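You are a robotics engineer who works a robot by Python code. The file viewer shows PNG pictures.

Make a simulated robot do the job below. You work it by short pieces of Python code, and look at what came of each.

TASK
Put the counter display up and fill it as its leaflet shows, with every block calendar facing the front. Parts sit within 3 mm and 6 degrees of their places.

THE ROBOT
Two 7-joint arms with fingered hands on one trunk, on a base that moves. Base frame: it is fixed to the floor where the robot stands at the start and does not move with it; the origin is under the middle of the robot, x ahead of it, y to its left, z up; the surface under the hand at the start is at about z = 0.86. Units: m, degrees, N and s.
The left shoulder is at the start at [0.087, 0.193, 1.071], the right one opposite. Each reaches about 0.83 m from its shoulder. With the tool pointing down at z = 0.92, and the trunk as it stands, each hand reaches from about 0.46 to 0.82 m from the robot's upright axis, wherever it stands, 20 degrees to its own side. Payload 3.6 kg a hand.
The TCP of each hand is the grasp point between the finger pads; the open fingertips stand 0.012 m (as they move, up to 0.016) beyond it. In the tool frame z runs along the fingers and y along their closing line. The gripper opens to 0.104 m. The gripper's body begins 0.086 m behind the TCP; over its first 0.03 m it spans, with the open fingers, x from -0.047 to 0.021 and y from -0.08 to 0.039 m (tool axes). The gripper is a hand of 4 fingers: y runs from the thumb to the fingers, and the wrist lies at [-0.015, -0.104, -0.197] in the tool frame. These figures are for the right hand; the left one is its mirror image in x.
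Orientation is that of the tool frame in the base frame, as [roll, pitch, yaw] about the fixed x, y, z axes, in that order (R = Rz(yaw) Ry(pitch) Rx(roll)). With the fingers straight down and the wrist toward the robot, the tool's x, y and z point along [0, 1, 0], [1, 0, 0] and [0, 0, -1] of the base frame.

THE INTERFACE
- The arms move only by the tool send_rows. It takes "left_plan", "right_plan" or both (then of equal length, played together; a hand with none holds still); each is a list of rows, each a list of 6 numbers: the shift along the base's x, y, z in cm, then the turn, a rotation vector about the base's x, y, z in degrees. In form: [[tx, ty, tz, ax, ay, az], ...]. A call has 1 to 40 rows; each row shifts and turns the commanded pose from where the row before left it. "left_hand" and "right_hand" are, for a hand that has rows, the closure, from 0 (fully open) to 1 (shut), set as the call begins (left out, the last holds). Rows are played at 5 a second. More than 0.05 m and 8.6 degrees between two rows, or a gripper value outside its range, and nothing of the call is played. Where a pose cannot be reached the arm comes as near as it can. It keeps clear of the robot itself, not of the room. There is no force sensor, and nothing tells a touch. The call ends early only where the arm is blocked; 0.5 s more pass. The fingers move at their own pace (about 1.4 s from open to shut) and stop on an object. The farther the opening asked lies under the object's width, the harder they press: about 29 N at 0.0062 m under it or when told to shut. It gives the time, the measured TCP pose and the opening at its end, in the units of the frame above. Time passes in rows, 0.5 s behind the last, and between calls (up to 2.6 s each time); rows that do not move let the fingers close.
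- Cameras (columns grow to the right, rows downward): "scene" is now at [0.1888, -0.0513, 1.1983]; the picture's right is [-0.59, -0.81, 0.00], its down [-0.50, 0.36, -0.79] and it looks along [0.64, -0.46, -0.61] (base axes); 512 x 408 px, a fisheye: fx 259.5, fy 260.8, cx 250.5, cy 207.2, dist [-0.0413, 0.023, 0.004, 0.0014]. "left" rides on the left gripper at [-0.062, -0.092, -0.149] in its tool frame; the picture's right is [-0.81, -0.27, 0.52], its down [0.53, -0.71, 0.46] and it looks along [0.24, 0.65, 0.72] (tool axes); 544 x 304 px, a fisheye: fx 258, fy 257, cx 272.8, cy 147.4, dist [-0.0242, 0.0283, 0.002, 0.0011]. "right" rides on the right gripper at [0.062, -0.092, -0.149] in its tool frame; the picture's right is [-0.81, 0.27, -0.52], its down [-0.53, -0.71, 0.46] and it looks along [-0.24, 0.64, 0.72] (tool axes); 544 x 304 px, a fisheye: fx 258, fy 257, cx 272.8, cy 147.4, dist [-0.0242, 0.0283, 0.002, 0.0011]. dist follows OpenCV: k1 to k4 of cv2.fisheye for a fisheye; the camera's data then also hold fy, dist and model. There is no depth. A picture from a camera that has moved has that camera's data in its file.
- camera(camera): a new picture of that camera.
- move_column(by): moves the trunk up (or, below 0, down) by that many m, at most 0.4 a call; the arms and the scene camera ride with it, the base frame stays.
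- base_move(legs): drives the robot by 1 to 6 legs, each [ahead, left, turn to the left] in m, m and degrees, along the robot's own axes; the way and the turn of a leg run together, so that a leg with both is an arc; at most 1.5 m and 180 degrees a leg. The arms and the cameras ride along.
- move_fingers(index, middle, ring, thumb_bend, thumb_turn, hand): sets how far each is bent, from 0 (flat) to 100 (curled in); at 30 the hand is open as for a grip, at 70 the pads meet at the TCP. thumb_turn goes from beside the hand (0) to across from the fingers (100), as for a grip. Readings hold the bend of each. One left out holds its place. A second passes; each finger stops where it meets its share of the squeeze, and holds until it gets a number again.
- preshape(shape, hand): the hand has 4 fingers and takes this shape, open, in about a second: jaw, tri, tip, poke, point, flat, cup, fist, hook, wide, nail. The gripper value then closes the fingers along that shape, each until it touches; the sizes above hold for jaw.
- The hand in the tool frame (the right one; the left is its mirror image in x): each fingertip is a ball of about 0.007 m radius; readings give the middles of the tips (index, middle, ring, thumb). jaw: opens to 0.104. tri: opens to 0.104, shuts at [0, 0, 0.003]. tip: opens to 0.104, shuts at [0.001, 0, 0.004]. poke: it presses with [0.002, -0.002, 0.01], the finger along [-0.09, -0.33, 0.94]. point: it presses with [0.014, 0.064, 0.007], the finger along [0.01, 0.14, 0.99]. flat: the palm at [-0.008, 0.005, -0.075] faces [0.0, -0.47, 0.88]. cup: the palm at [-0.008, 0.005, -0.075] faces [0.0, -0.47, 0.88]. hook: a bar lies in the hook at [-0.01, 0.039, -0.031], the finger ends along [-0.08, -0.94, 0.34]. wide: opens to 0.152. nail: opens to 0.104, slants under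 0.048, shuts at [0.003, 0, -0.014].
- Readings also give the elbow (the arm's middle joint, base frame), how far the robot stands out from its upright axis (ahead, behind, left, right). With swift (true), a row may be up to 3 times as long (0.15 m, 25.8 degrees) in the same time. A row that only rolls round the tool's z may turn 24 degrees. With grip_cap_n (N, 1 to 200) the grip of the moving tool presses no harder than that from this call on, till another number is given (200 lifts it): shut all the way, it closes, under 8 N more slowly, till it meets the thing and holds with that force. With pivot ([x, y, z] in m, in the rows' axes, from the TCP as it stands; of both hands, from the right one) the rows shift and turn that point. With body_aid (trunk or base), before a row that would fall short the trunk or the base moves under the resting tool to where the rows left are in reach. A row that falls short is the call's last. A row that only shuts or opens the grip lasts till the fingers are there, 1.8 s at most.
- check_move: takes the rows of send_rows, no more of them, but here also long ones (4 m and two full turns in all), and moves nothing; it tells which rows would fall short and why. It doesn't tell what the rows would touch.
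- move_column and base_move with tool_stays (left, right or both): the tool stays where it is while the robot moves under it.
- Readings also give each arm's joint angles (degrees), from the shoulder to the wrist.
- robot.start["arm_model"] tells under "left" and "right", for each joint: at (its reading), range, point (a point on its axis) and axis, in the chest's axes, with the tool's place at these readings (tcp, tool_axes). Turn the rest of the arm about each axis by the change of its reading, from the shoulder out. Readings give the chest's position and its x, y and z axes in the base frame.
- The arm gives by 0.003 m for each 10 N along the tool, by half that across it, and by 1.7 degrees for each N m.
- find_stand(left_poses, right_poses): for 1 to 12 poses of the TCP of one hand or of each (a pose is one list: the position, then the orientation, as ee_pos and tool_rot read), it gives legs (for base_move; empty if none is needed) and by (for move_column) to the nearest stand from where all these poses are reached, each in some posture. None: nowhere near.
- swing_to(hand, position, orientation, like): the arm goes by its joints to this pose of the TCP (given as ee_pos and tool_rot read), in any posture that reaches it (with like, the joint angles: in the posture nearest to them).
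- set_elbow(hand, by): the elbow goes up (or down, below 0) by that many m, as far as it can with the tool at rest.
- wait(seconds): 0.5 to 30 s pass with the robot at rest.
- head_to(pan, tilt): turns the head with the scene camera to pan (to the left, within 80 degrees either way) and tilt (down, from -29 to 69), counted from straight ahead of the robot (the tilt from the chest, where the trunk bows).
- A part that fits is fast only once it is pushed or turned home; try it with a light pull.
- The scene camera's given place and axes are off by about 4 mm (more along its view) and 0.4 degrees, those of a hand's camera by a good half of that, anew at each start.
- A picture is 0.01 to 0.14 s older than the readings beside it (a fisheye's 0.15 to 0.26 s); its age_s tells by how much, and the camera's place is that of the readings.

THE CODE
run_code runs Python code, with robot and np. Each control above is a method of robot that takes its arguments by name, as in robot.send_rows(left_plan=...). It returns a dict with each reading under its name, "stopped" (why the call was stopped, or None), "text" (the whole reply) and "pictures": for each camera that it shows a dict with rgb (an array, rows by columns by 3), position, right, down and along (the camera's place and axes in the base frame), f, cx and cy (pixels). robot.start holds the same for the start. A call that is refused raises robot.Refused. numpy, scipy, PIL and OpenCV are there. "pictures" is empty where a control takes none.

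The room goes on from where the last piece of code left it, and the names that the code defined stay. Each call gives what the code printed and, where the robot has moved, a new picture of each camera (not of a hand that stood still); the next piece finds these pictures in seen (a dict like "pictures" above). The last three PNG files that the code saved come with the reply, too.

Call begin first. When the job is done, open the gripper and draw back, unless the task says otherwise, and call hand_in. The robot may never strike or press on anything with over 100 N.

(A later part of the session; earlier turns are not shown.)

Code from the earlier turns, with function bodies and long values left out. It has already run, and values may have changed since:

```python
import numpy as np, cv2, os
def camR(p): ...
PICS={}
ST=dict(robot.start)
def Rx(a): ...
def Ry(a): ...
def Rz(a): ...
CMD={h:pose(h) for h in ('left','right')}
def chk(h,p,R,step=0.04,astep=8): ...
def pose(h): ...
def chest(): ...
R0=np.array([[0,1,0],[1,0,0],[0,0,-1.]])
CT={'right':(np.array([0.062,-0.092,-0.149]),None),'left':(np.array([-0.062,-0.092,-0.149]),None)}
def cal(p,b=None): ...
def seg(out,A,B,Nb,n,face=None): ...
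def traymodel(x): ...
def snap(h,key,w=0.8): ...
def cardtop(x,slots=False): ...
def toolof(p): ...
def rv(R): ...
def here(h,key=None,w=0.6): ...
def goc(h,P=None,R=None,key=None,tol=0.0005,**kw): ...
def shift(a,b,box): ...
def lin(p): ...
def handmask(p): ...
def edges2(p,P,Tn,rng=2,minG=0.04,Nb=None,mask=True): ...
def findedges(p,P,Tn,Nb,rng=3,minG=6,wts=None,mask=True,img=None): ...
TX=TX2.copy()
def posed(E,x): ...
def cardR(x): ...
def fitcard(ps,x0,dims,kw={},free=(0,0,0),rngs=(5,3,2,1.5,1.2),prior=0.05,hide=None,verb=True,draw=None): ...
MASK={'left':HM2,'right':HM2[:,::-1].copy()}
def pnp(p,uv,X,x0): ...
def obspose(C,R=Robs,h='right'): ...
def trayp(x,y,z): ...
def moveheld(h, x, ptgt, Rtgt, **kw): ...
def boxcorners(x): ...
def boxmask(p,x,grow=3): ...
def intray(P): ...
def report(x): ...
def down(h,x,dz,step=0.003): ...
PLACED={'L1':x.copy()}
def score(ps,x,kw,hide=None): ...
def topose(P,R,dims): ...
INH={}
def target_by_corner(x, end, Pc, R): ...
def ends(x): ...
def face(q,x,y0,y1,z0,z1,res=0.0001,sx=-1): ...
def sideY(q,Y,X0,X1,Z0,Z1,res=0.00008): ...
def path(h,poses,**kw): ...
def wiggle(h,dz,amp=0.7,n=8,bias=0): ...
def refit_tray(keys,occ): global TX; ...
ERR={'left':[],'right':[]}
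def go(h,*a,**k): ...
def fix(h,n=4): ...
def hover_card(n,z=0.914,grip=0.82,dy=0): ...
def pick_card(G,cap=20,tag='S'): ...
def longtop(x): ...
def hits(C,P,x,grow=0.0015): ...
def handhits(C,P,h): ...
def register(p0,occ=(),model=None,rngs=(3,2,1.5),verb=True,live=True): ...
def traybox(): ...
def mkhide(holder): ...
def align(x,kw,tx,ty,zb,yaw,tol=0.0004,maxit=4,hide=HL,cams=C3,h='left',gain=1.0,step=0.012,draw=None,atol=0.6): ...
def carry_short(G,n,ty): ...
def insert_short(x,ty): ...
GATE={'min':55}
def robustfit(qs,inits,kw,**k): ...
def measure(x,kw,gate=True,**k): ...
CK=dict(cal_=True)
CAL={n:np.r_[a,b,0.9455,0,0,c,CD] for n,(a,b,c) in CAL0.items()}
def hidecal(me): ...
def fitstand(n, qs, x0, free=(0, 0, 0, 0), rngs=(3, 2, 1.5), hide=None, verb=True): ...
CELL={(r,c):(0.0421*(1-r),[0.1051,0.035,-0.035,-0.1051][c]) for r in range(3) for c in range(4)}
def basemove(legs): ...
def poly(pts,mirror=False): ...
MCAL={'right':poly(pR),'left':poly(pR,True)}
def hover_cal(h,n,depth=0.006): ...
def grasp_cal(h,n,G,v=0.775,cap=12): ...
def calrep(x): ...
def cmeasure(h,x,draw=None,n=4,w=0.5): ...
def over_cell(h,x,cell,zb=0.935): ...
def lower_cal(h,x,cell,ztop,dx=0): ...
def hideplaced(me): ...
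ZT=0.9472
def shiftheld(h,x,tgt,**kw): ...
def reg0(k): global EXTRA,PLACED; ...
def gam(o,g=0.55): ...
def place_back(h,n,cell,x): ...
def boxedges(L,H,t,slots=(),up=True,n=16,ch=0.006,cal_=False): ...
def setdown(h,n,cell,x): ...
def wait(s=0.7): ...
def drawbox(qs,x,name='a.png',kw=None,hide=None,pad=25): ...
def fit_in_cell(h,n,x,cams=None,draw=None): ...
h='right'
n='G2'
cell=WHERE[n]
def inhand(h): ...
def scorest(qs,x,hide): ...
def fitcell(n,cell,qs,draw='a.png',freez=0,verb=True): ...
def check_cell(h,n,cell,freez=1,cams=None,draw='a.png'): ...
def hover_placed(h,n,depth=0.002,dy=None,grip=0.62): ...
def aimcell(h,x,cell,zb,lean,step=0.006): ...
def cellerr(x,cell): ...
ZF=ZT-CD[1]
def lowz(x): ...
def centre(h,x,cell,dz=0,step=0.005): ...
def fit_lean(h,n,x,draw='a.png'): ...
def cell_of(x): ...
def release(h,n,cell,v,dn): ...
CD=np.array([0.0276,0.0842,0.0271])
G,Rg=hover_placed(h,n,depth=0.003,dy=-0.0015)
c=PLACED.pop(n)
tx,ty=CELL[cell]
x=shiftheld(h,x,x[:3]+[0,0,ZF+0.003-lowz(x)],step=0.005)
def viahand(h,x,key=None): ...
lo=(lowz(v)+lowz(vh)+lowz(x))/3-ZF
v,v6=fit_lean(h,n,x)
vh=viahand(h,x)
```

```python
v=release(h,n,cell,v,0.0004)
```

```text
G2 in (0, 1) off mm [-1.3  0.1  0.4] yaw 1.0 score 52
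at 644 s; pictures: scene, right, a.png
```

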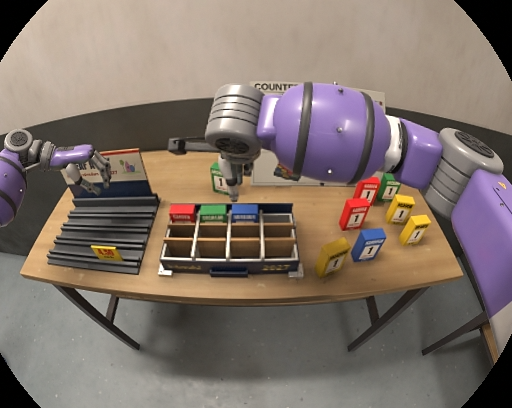

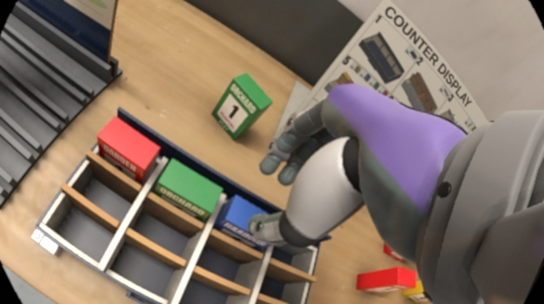

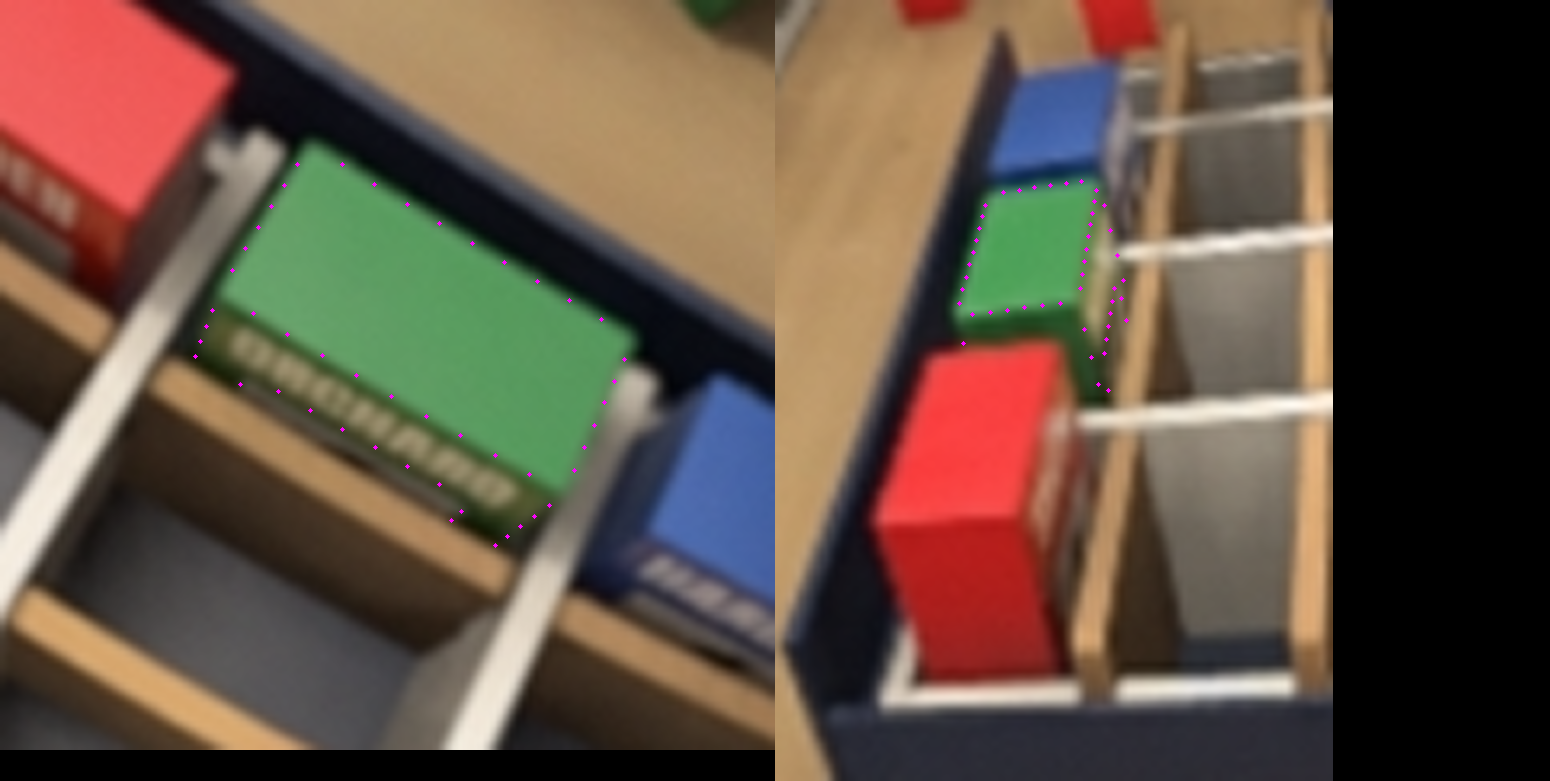

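```python
PINCH={'right':np.array([-0.0008,0.002]),'left':np.array([0.0,0.001])}
def hover2(h,n,depth=0.0035,grip=0.56,draw='a.png'):
    c=CAL[n]; Rg=Rz(c[5])@R0; G=np.array([c[0],c[1],c[2]-depth]); MASK[h]=MCAL[h]
    t=chk(h,G+[0,0,0.085],Rg); assert t.startswith('every'),t
    go(h,G+[0,0,0.085],Rg,grip=grip,cap=200,quiet=True); go(h,G+[0,0,0.06],quiet=True); go(h,G+[0,0,0.045],quiet=True)
    go(h,G+[0,0,0.035],Rg,quiet=True)
    p=snap(h,n+'pre',0.5); q=cal(p); v=fitstand(n,[q],c,rngs=(4,3,2,1.5)); t,Rc=CT[h]
    pt=t+Rc@(camR(q).T@(v[:3]-q['position'])); d=Rg@np.r_[pt[:2]-PINCH[h],0]
    ez_=np.median(ERR[h][-3:],0)[2]
    print('rel',np.round(pt*1000,1),'shift',np.round(d*1000,1),'z err %.1f'%(ez_*1000),'dyaw %.1f'%(v[5]-c[5]))
    if draw: drawbox([q],v,draw,hide=hidecal(n))
    assert np.abs(d).max()<0.006
    CAL[n]=c.copy(); CAL[n][:2]=v[:2]
    return G+d-[0,0,0.6*ez_],Rg
def grasp2(h,n,G,v=0.77):
    go(h,G,step=0.010,quiet=True); go(h,grip=v,cap=200,extra=4,quiet=True); print(ST[h+'_gripper_width'],ST[h+'_fingertips'])
    go(h,G+[0,0,0.012],step=0.004,quiet=True); go(h,G+[0,0,0.115],step=0.02,quiet=True)
    p=snap(h,n+'up',0.6); q=cal(p); x0=CAL[n].copy(); x0[:3]+=[0,0,0.115]
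    x=robustfit([q],[x0],CK,n=8,draw='a.png'); print(np.round(x[3:6]-x0[3:6],1),ST[h+'_gripper_width'])
    C=camR(q); INH[h]=(C.T@(x[:3]-q['position']),C.T@cardR(x)); print('inhand',inhand(h)); del CAL[n]
    x0[:3]=CMD[h][0]+[0,0,0.002]; return x0
h='right'; n='Y3'
go(h,CMD[h][0]+[0,0,0.03],quiet=True)
G,Rg=hover2(h,n)
```

```text
Y3 71 res 0.44 [395.9 -80.9 943. ] yaw 21.2 [27.6 84.2 27.1]
rel [ 0.7  2.4 32.8] shift [-0.1  1.5  0. ] z err 0.4 dyaw 0.4
at 649 s; pictures: scene, right, a.png
```

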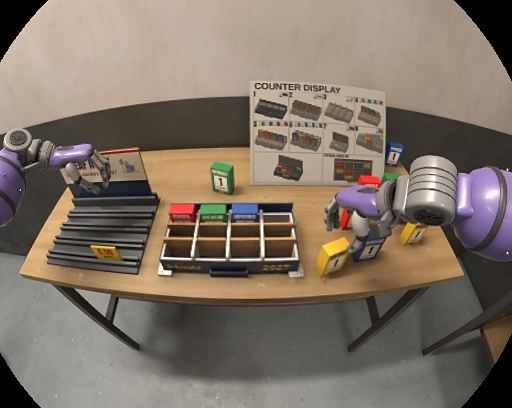

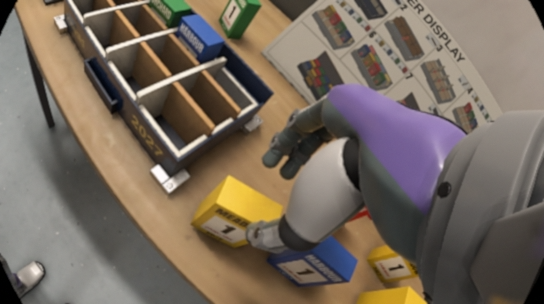

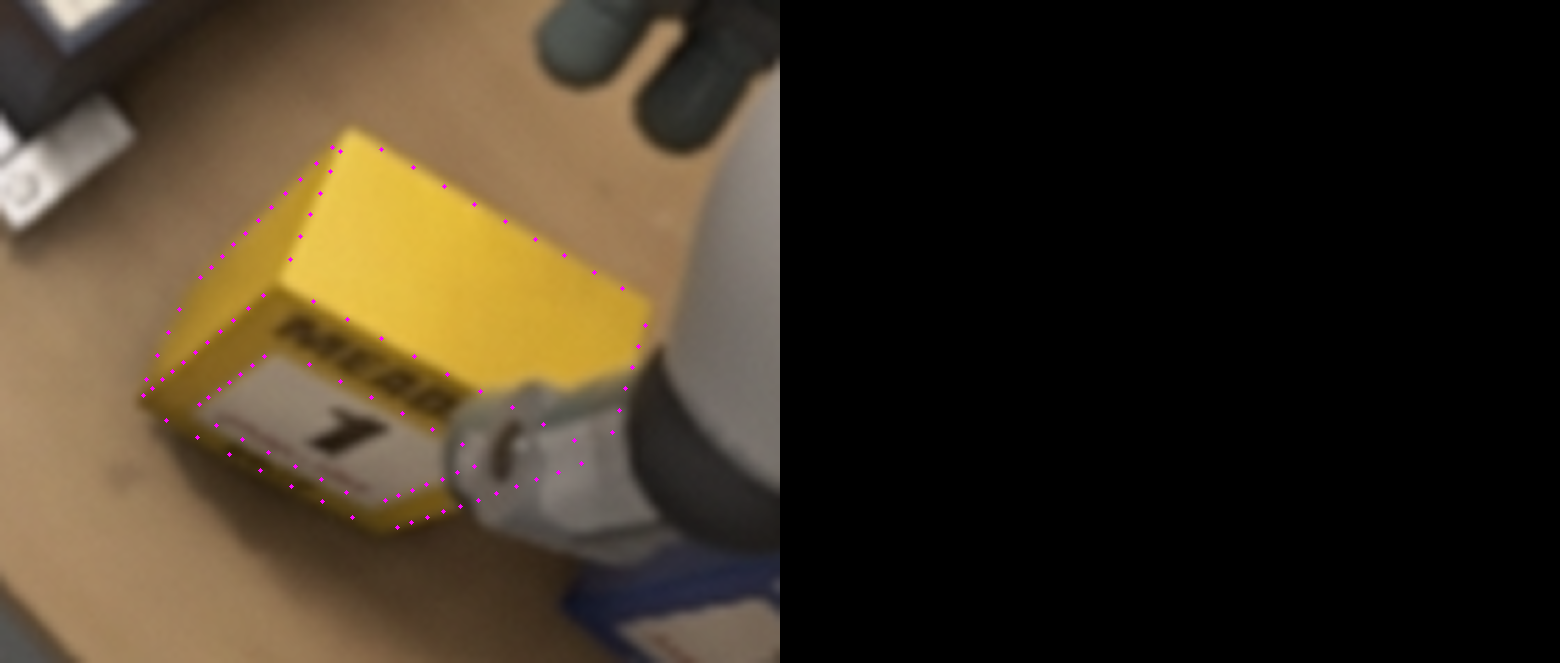

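```python
AIM={'right':np.array([0.0007,-0.0006]),'left':np.array([0.0007,-0.0003])}
def aimcell(h,x,cell,zb,lean,step=0.006):
    tx,ty=CELL[cell]+AIM[h]*[lean/2.5,1]; R=Rz(TX[2])@Ry(-lean)
    return moveheld(h,x,trayp(tx,ty,zb)+R@[0,0,x[7]],R,step=step,astep=(2 if step<0.02 else 6),quiet=True)
def carry(h,x,cell,lean):
    GATE['min']=50
    x=aimcell(h,x,cell,0.972,lean,step=0.022)
    x=cmeasure(h,x,n=6)
    x=aimcell(h,x,cell,0.935,lean,step=0.010); x=cmeasure(h,x); print('  ',cellerr(x,cell), inhand(h))
    for i in range(3):
        x=aimcell(h,x,cell,0.927,lean); x=cmeasure(h,x,draw='a.png'); print('  ',cellerr(x,cell), inhand(h),ST[h+'_gripper_width'])
        if abs(x[3])<0.5 and abs(x[4]+lean)<0.6 and abs(x[5]-TX[2])<1.2: break
    return x
x=grasp2(h,n,G); cell=(0,3)
x=carry(h,x,cell,0)
```

```text
0.0257 [[0.0088, 0.0179, 0.0038], [-0.0092, 0.0194, 0.0041], [-0.0254, -0.0054, -0.0629], [0.0003, -0.0213, 0.0028]]
61/0.20 sd [0.53 0.08 0.81] [0.11 0.19 0.2 ]
score 41 [ 2.2 -0.3  1.8] 0.0249
inhand (array([-0.9, -0.8, -3.8]), array([ 1.96, -0.22,  1.72]))
[r 221 0.10 1.4] [l 226 0.19 2.4] [s 256 0.28 0.4] 64/0.31 55/0.75 54/0.42 sd [0.22 0.1  0.38] [0.1  0.13 0.21]
score 91 bottom [  41.7 -129.5  970.2] [ 39.1 -74.5 973.8] top [  43.2 -135.  1054.2] [  40.7  -80.  1057.8] ang [3.76 0.89 2.71] dims [27.6 84.2 27.1]
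[r 190 0.13 0.8] [l 223 0.20 2.4] [s 245 0.28 0.5] 63/0.24 55/0.40 54/0.44 sd [0.16 0.1  0.22] [0.09 0.11 0.18]
score 101 bottom [  40.5 -132.6  934.2] [ 40.4 -77.4 934.9] top [  42.6 -133.8 1018.3] [  42.5  -78.6 1019.1] ang [0.81 1.42 0.11] dims [27.6 84.2 27.1]
   [ -1.7   0.1 934.5] (array([-2.2,  1.1,  0.6]), array([4.34, 2.13, 2.69]))
[r 178 0.12 1.3] [l 223 0.20 2.4] [s 243 0.28 0.5] 63/0.31 51/0.39 51/0.34 sd [0.15 0.1  0.21] [0.09 0.11 0.18]
score 102 bottom [  42.1 -133.2  926.2] [ 42. -78. 927.] top [  42.3 -134.4 1010.4] [  42.3  -79.2 1011.2] ang [0.78 0.15 0.06] dims [27.6 84.2 27.1]
   [ -0.   -0.5 926.6] (array([-2.3,  1.1,  0.9]), array([5.49, 2.49, 2.64])) 0.0236
[r 176 0.13 1.3] [l 223 0.20 2.2] [s 243 0.29 0.3] 62/0.26 51/0.40 50/0.33 sd [0.15 0.1  0.2 ] [0.1  0.1  0.17]
score 100 bottom [  41.1 -132.1  926.8] [ 40.9 -77.  927.2] top [  41.5 -132.7 1011. ] [  41.3  -77.5 1011.4] ang [0.36 0.24 0.25] dims [27.6 84.2 27.1]
   [ -1.1   0.5 927. ] (array([-2.3,  1.2,  0.8]), array([5.63, 2.58, 2.86])) 0.0236
at 662 s; pictures: scene, right, a.png
```

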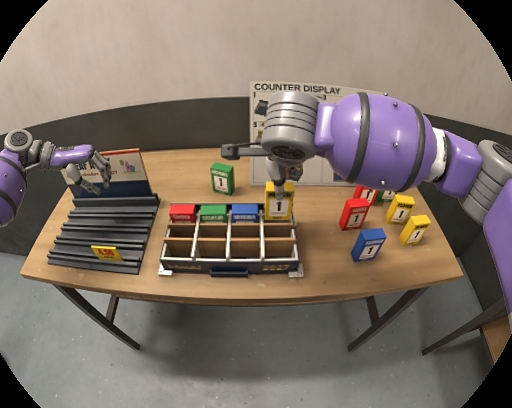

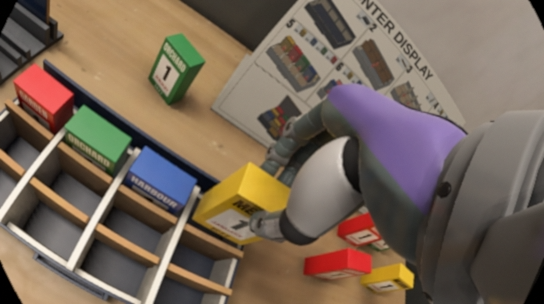

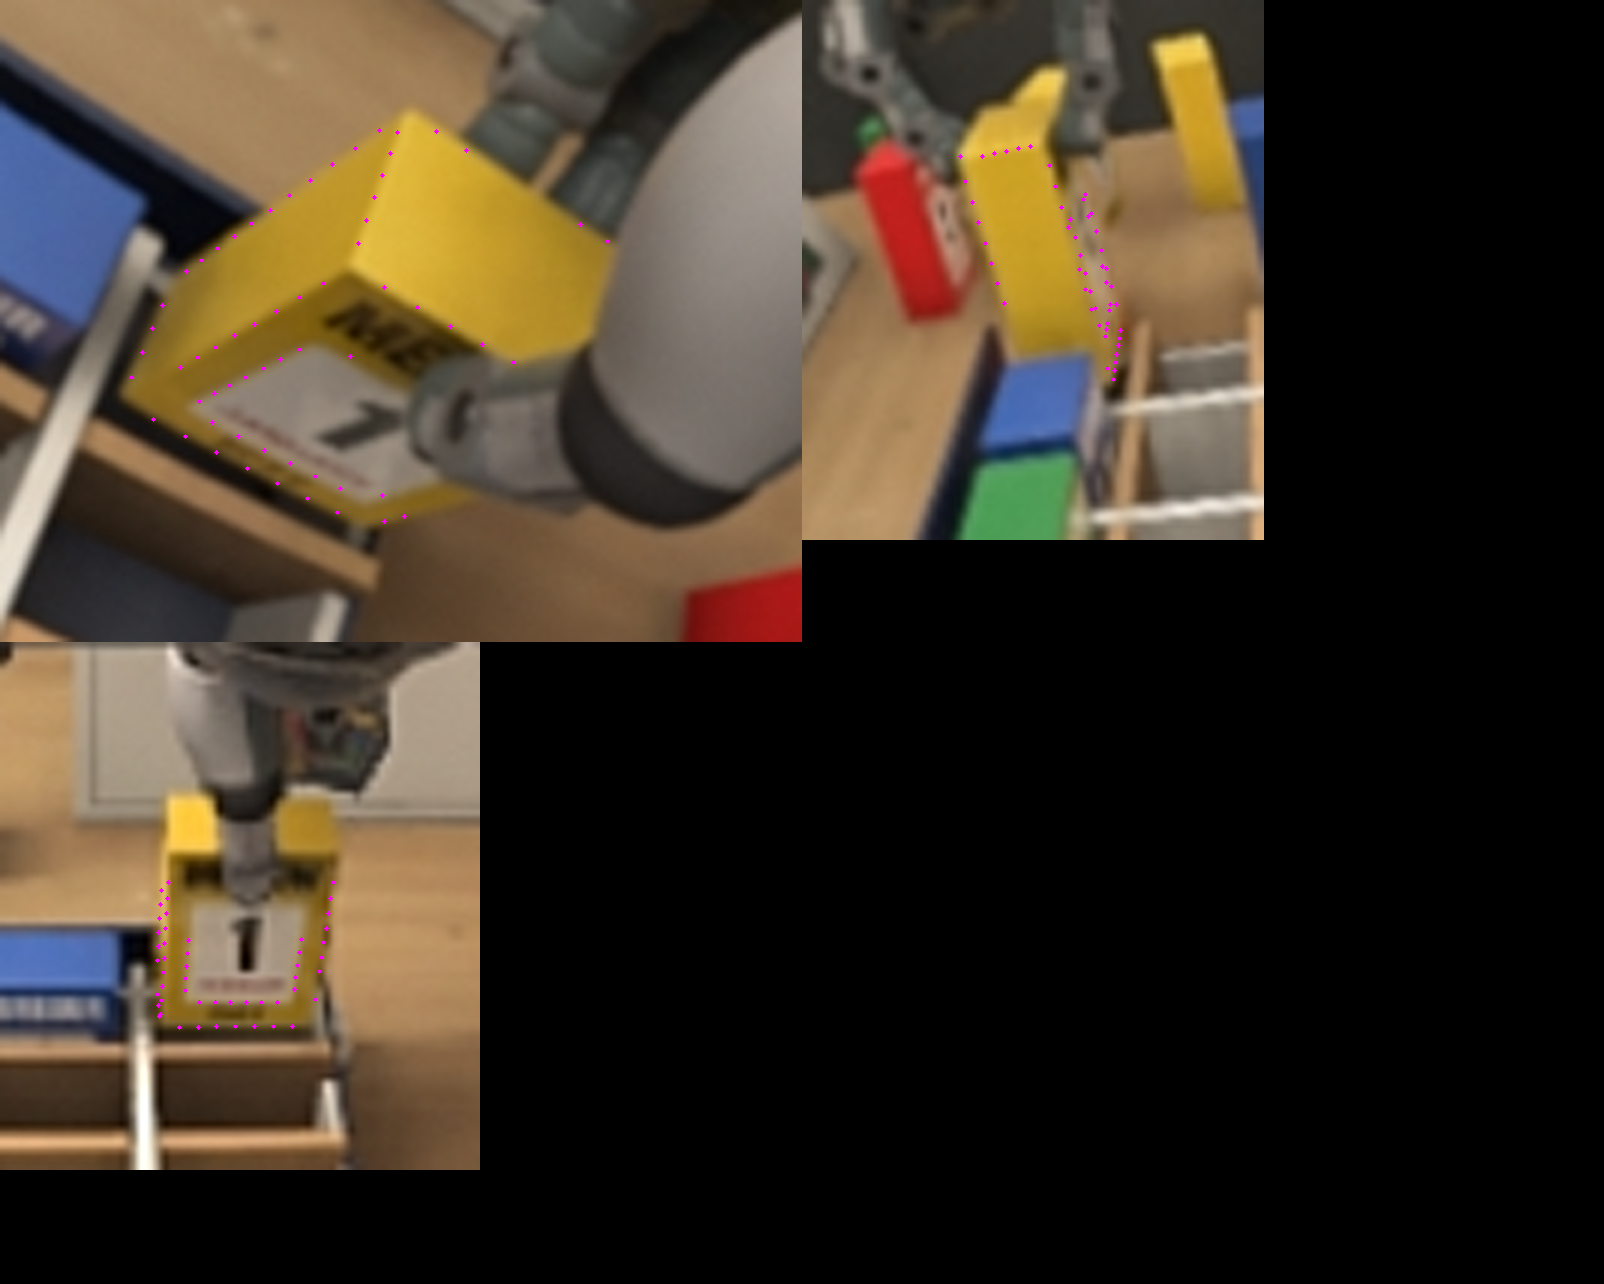

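```python
def lower(h,n,cell,x,lean):
    aim=AIM[h]*[lean/2.5,1]
    e=cellerr(x,cell)[:2]/1000-aim; assert np.abs(e).max()<0.0025,e
    x=shiftheld(h,x,x[:3]-Rz(TX[2])@np.r_[e,0]+[0,0,-0.003],step=0.003)
    x=shiftheld(h,x,x[:3]+[0,0,ZF+0.016-lowz(x)],step=0.012)
    x=shiftheld(h,x,x[:3]+[0,0,ZF+0.005-lowz(x)],step=0.005)
    v,v6=fit_lean(h,n,x); vh=viahand(h,x)
    assert np.abs(v[:3]-vh[:3]).max()<0.0025
    e=(cellerr(v,cell)[:2]+cellerr(vh,cell)[:2])/2000-aim; e=np.clip(e,-0.0015,0.0015); lo=(lowz(v)+lowz(vh))/2-ZF
    d=np.r_[-(Rz(TX[2])@np.r_[e,0])[:2]*0.8,-(lo-0.0012)]
    go(h,CMD[h][0]+d,step=0.002,quiet=True); x=vh.copy(); x[:3]+=d
    v,v6=fit_lean(h,n,x); vh=viahand(h,x); lo=(lowz(v)+lowz(vh))/2-ZF
    return vh,lo
x,lo=lower(h,n,cell,x,0)
assert -0.001<lo<0.003 and np.abs(cellerr(x,cell)[:2]).max()<1.6
v=release(h,n,cell,x,lo+0.0005)
```

```text
fixed-tilt foot [ -0.7  -0.6 868.9] low 5.7 | free [ -0.1  -0.2 868.7] [ 0.7 -0.1] vs [0.4 0.2] yaw -0.3 w 0.0236 sc 25
  via hand: foot [ -0.1  -0.8 868.3] low 5.1 [0.3 0.2] yaw 0.2 | TCP z err 1.2
  fixed-tilt foot [ -0.5  -0.7 865.1] low 1.9 | free [  1.2  -0.4 865. ] [ 0.5 -0.9] vs [0.3 0.2] yaw -0.3 w 0.0236 sc 23
  via hand: foot [ -0.   -0.8 864.2] low 1.0 [0.3 0.2] yaw 0.2 | TCP z err 1.6
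Y3 in (0, 3) off mm [1.1 0.5 0.3] yaw -1.3 score 56
at 672 s; pictures: scene, right, a.png
```

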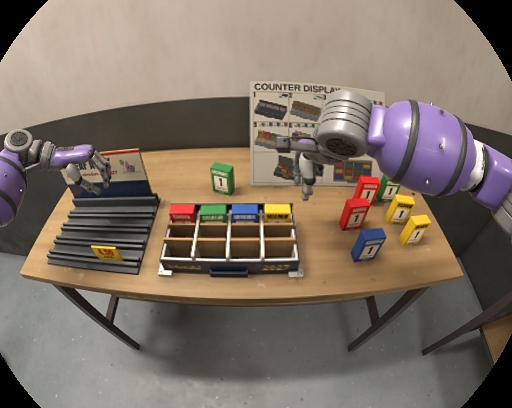

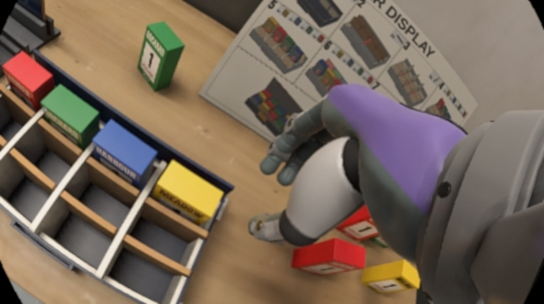

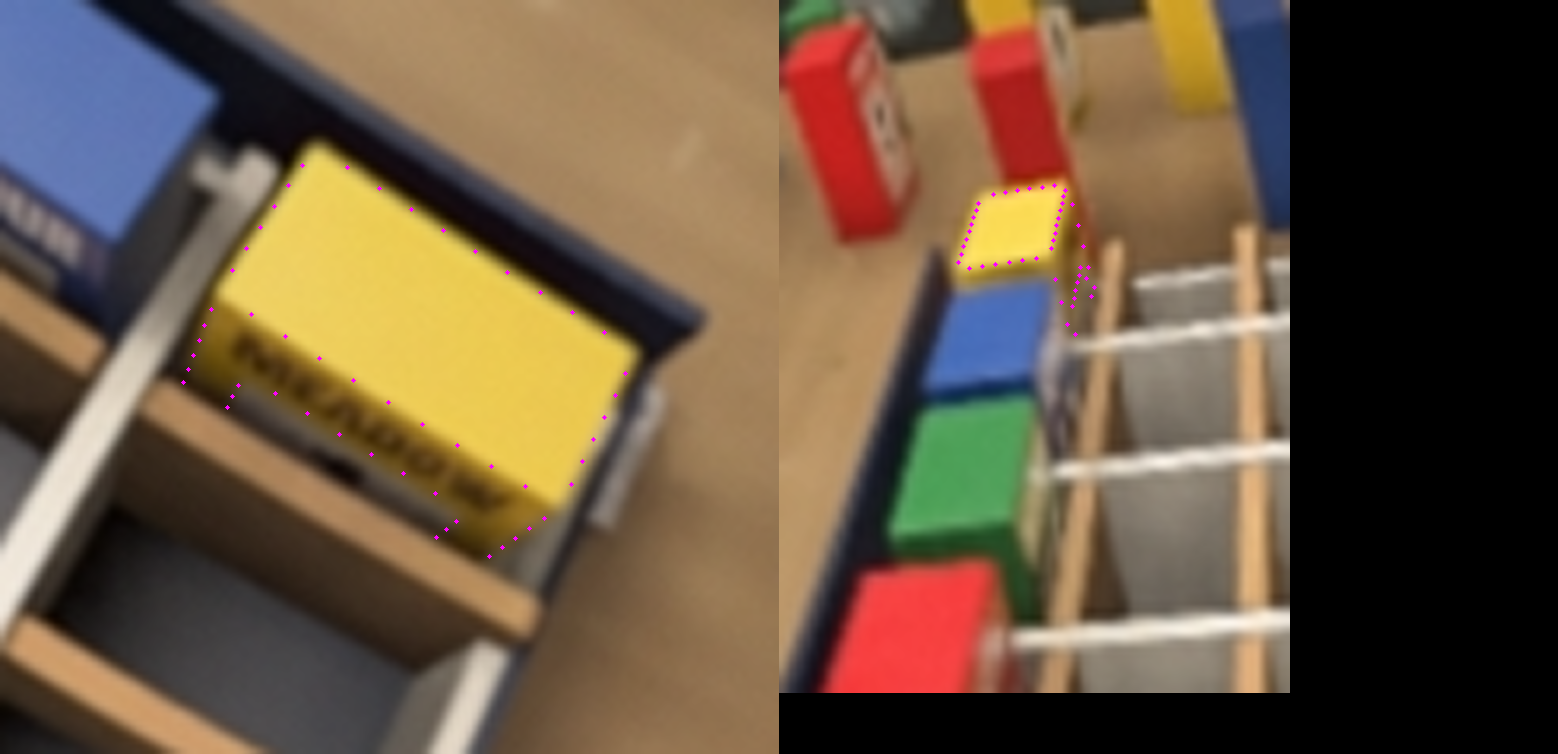

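```python
PINCH['right']=np.array([0.0004,0.002])
h='right'; n='Y2'
go(h,CMD[h][0]+[0,0,0.03],quiet=True)
G,Rg=hover2(h,n,depth=0.004)
```

```text
Y2 73 res 0.53 [ 462.8 -330.1  943. ] yaw 5.5 [27.6 84.2 27.1]
rel [-1.1  1.4 33.8] shift [-0.5 -1.5  0. ] z err 0.7 dyaw -0.2
at 678 s; pictures: scene, right, a.png
```

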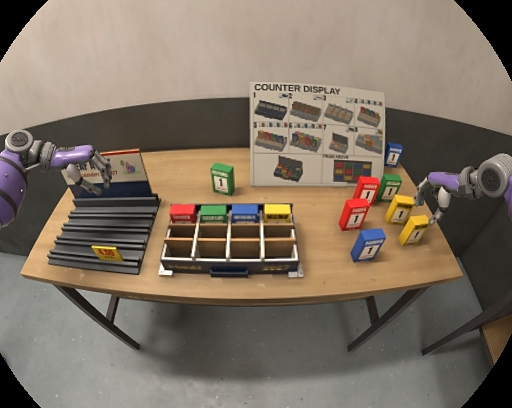

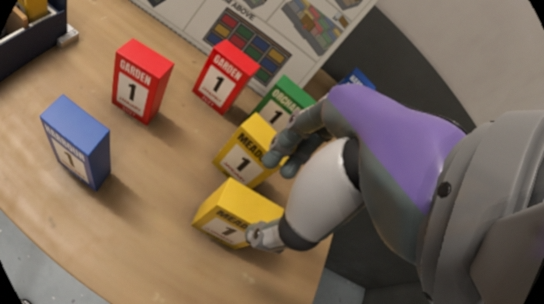

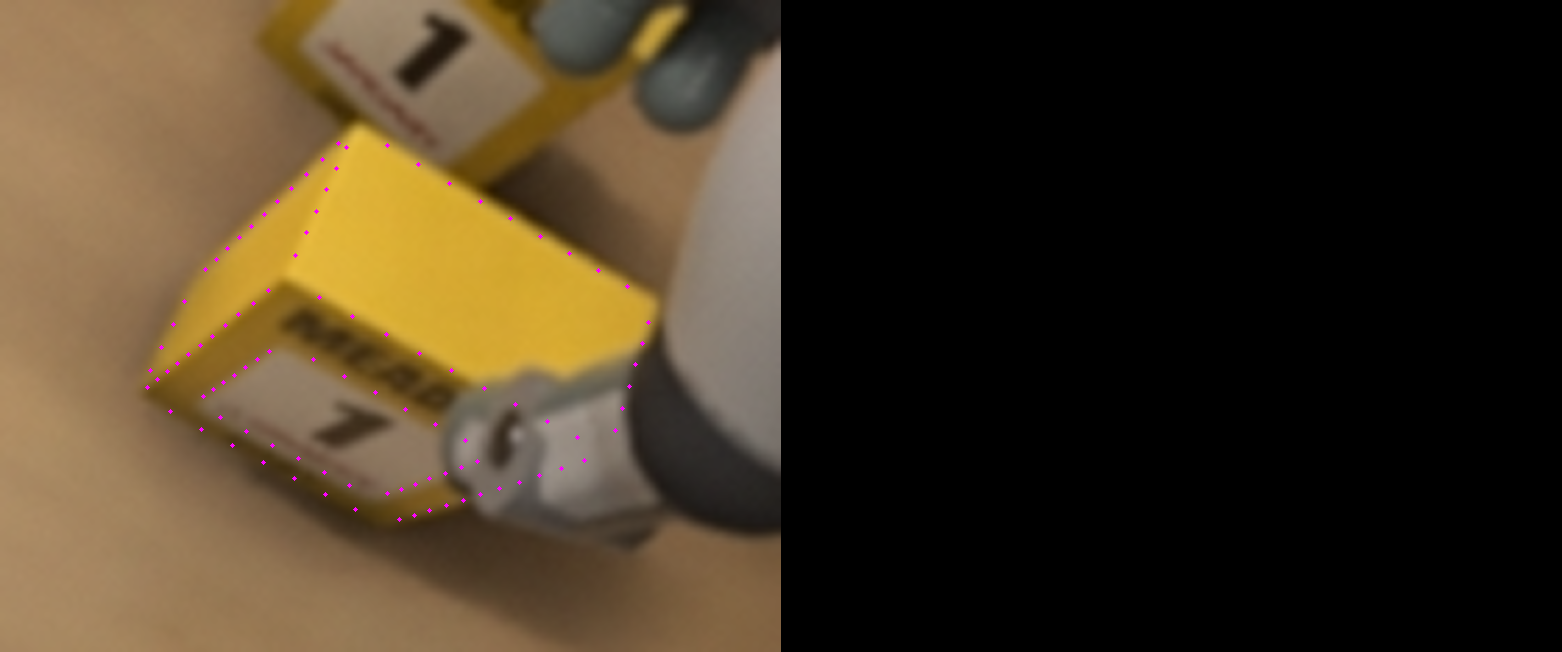

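```python
x=grasp2(h,n,G); cell=(1,0)
x=carry(h,x,cell,2.5)
print(np.round((pose(h)[0]-x[:3])*1000,1))
```

```text
0.0257 [[0.0092, 0.0188, 0.0036], [-0.0082, 0.0186, 0.0043], [-0.0249, -0.0046, -0.062], [0.0001, -0.0207, 0.0031]]
59/0.24 sd [0.44 0.13 0.69] [0.09 0.18 0.21]
score 41 [-3.5  1.5  0.9] 0.0254
inhand (array([ 2.8,  0.3, -5. ]), array([-3.35,  1.47,  0.97]))
[r 135 0.12 0.9] [l 175 0.18 2.0] [s 242 0.33 0.4] 59/0.34 63/0.69 57/0.26 sd [0.11 0.07 0.12] [0.09 0.12 0.18]
score 102 bottom [ -4.5  68.7 976.2] [ -4.5 123.6 970.4] top [  -5.8   77.5 1059.9] [  -5.8  132.4 1054.2] ang [-5.99 -0.89  0.03] dims [27.6 84.2 27.1]
[r 126 0.11 1.3] [l 134 0.20 2.0] [s 227 0.30 0.5] 57/0.49 63/0.52 58/0.32 sd [0.12 0.09 0.17] [0.13 0.1  0.19]
score 98 bottom [  0.4  73.8 933.3] [ -0.1 129.  930.9] top [  -2.5   77.6 1017.4] [  -3.   132.7 1015. ] ang [-2.54 -1.91  0.56] dims [27.6 84.2 27.1]
   [  0.1  -3.7 932.1] (array([2.7, 0.9, 0.2]), array([-8.47,  2.01,  0.6 ]))
[r 130 0.12 1.5] [l 131 0.19 2.1] [s 227 0.34 0.5] 43/0.38 60/0.50 47/0.21 sd [0.12 0.1  0.17] [0.15 0.1  0.21]
score 93 bottom [ -0.9  74.3 929.8] [  1.1 129.4 928. ] top [  -3.6   77.2 1013.9] [  -1.6  132.3 1012.1] ang [-1.9  -1.9  -2.05] dims [27.6 84.2 27.1]
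   [  0.1  -3.2 928.9] (array([ 3.2,  0.9, -0.7]), array([-10.28,   2.47,  -1.43])) 0.0245
[r 125 0.11 0.5] [l 131 0.19 2.0] [s 224 0.33 0.4] 41/0.43 61/0.42 43/0.24 sd [0.11 0.12 0.13] [0.15 0.1  0.2 ]
score 88 bottom [  0.3  74.2 928.1] [  0.4 129.4 926. ] top [  -3.    77.4 1012.2] [  -3.   132.6 1010. ] ang [-2.21 -2.3  -0.01] dims [27.6 84.2 27.1]
   [  0.4  -3.3 927. ] (array([ 3.7,  0.8, -0. ]), array([-12.79,   2.64,  -1.05])) 0.0252
[r 116 0.13 1.3] [l 131 0.20 2.1] [s 222 0.35 0.3] 45/0.45 63/0.47 41/0.19 sd [0.14 0.12 0.16] [0.15 0.13 0.22]
score 89 bottom [  1.2  73.9 927.1] [  0.4 129.1 924.9] top [  -1.4   77.3 1011.2] [  -2.2  132.4 1009. ] ang [-2.33 -1.73  0.89] dims [27.6 84.2 27.1]
   [  0.8  -3.6 926. ] (array([3.3, 1. , 1.1]), array([-15.11,   3.7 ,  -0.58])) 0.0234
[ 2.6 -3.9 -0.7]
at 697 s; pictures: scene, right, a.png
```

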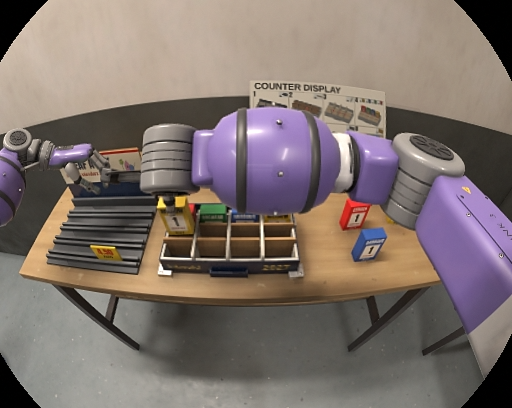

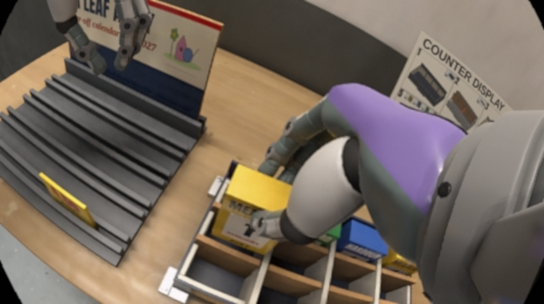

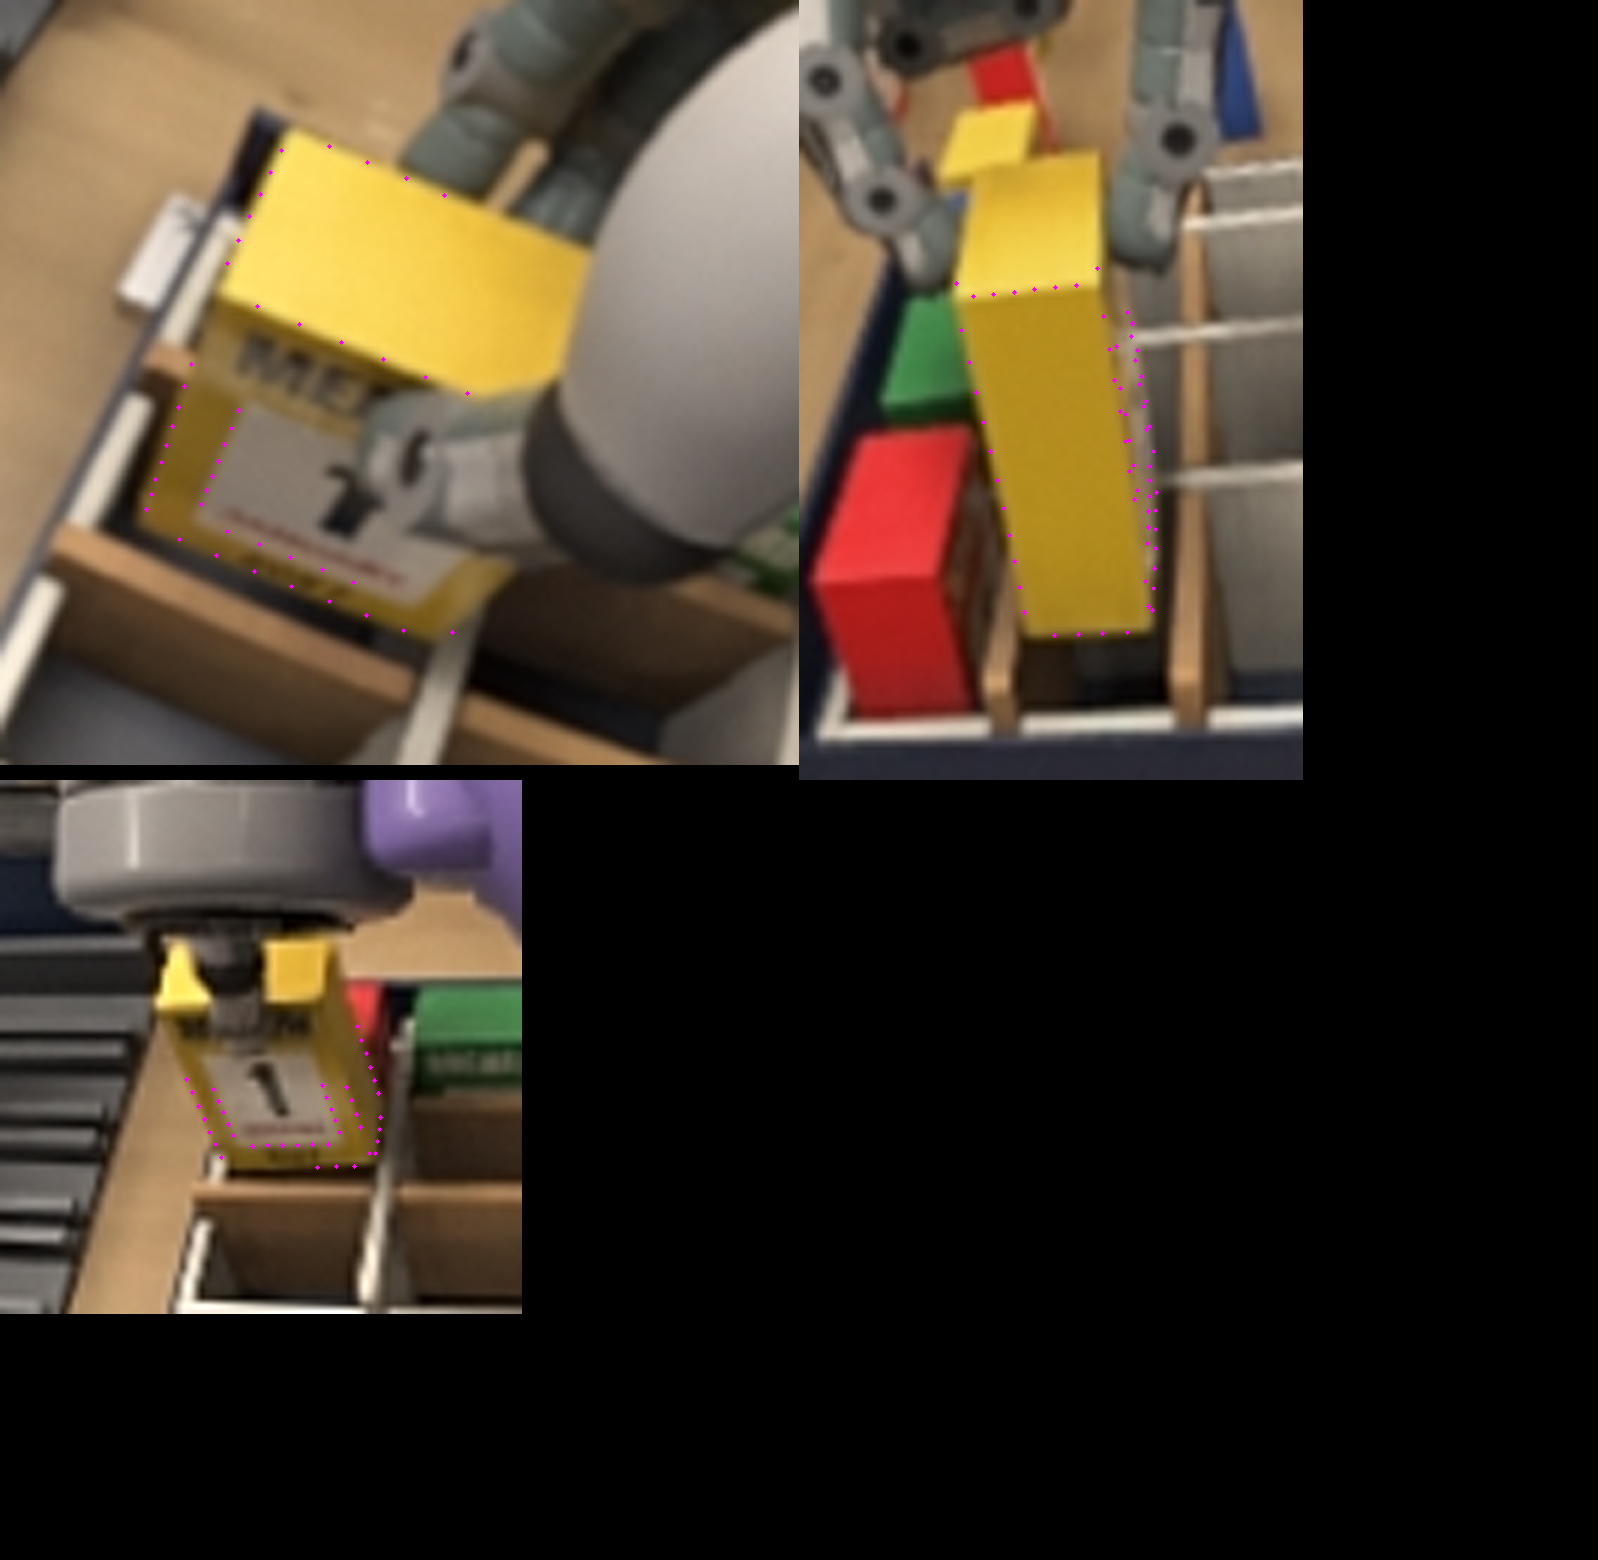

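```python
x=shiftheld(h,x,x[:3]+[0,0,0.048],step=0.012)
x=moveheld(h,x,[0.425,-0.085,x[2]],Rz(TX[2])@Rx(-2.3),step=0.018,quiet=True)
x=shiftheld(h,x,np.r_[x[:2],0.965],step=0.012)
p=snap(h,'tmp',0.6); q=cal(p); C=camR(q); x1=topose(q['position']+C@INH[h][0],C@INH[h][1],CD)
qs=[q,cal(snap('scene','tmp2',0))]
x=robustfit(qs,[x1,x],CK,n=8,draw='a.png'); print(x, x1, lowz(x))
```

```text
51/0.27 91/0.51 sd [0.28 0.07 0.48] [0.13 0.17 0.36]
score 76 [ 0.4258 -0.0835  0.9648 -3.3319  0.2203  1.2223  0.0276  0.0842  0.0271] [ 0.4256 -0.0838  0.9668 -2.3277 -0.1631  0.4383  0.0276  0.0842  0.0271] 0.8791239594705422
at 705 s; pictures: scene, right, a.png
```

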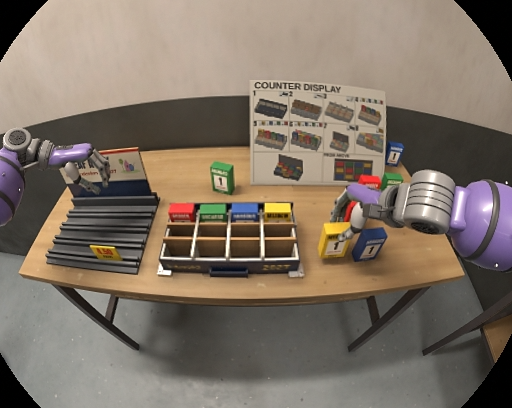

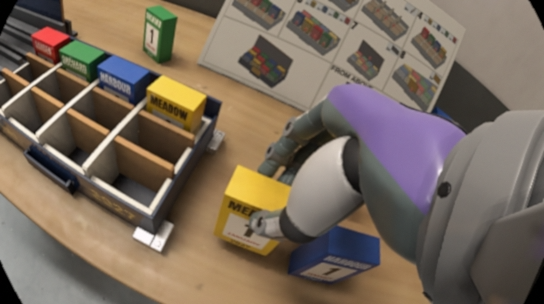

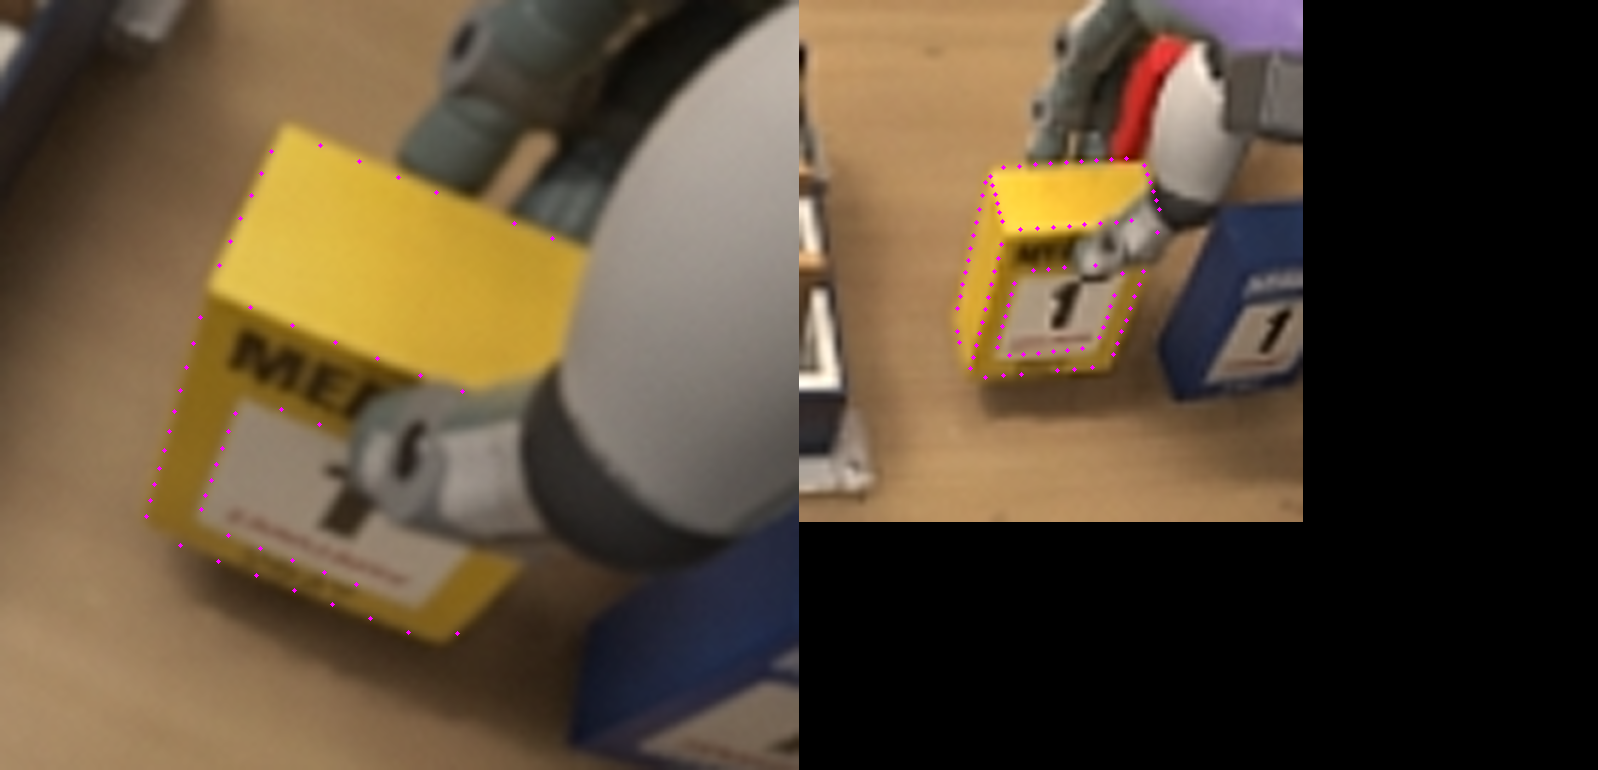

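```python
go(h,CMD[h][0]+[0,0,-0.0215],step=0.005,quiet=True)
go(h,grip=0.6,extra=4,quiet=True); INH.clear()
go(h,CMD[h][0]+[0,0,0.04],step=0.01,quiet=True)
b=x[:3]+cardR(x)@[0,0,-0.06]
CAL['Y2']=np.r_[b[0],b[1],0.943,0,0,1.0,CD]
G,Rg=hover2(h,n,depth=0.004)
def relblock(h,n,c,key='at',free=(0,0,0,0),hide=None,draw=None):
    p=snap(h,key,0.5); q=cal(p); v=fitstand(n,[q],c,rngs=(3,2,1.5),free=free,hide=hide,verb=False); t,Rc=CT[h]
    if draw: drawbox([q],v,draw,hide=hide or hidecal(n))
    return t+Rc@(camR(q).T@(v[:3]-q['position'])), v
go(h,G+[0,0,0.015],step=0.01,quiet=True); print(np.round(relblock(h,n,CAL[n])[0]*1000,1), np.round((pose(h)[0]-CMD[h][0])*1000,1))
go(h,G,step=0.008,quiet=True); print(np.round(relblock(h,n,CAL[n],draw='a.png')[0]*1000,1), np.round((pose(h)[0]-CMD[h][0])*1000,1))
```

```text
Y2 71 res 0.40 [426.2 -87.1 943. ] yaw 1.1 [27.6 84.2 27.1]
rel [-0.   2.4 31.1] shift [ 0.4 -0.4  0. ] z err -0.8 dyaw 0.1
[ 0.2  1.9 11.5] [ 0.3 -1.2 -0.1]
[-0.1  3.2 -1.7] [-1.4 -1.8 -0.6]
at 716 s; pictures: scene, right, a.png
```

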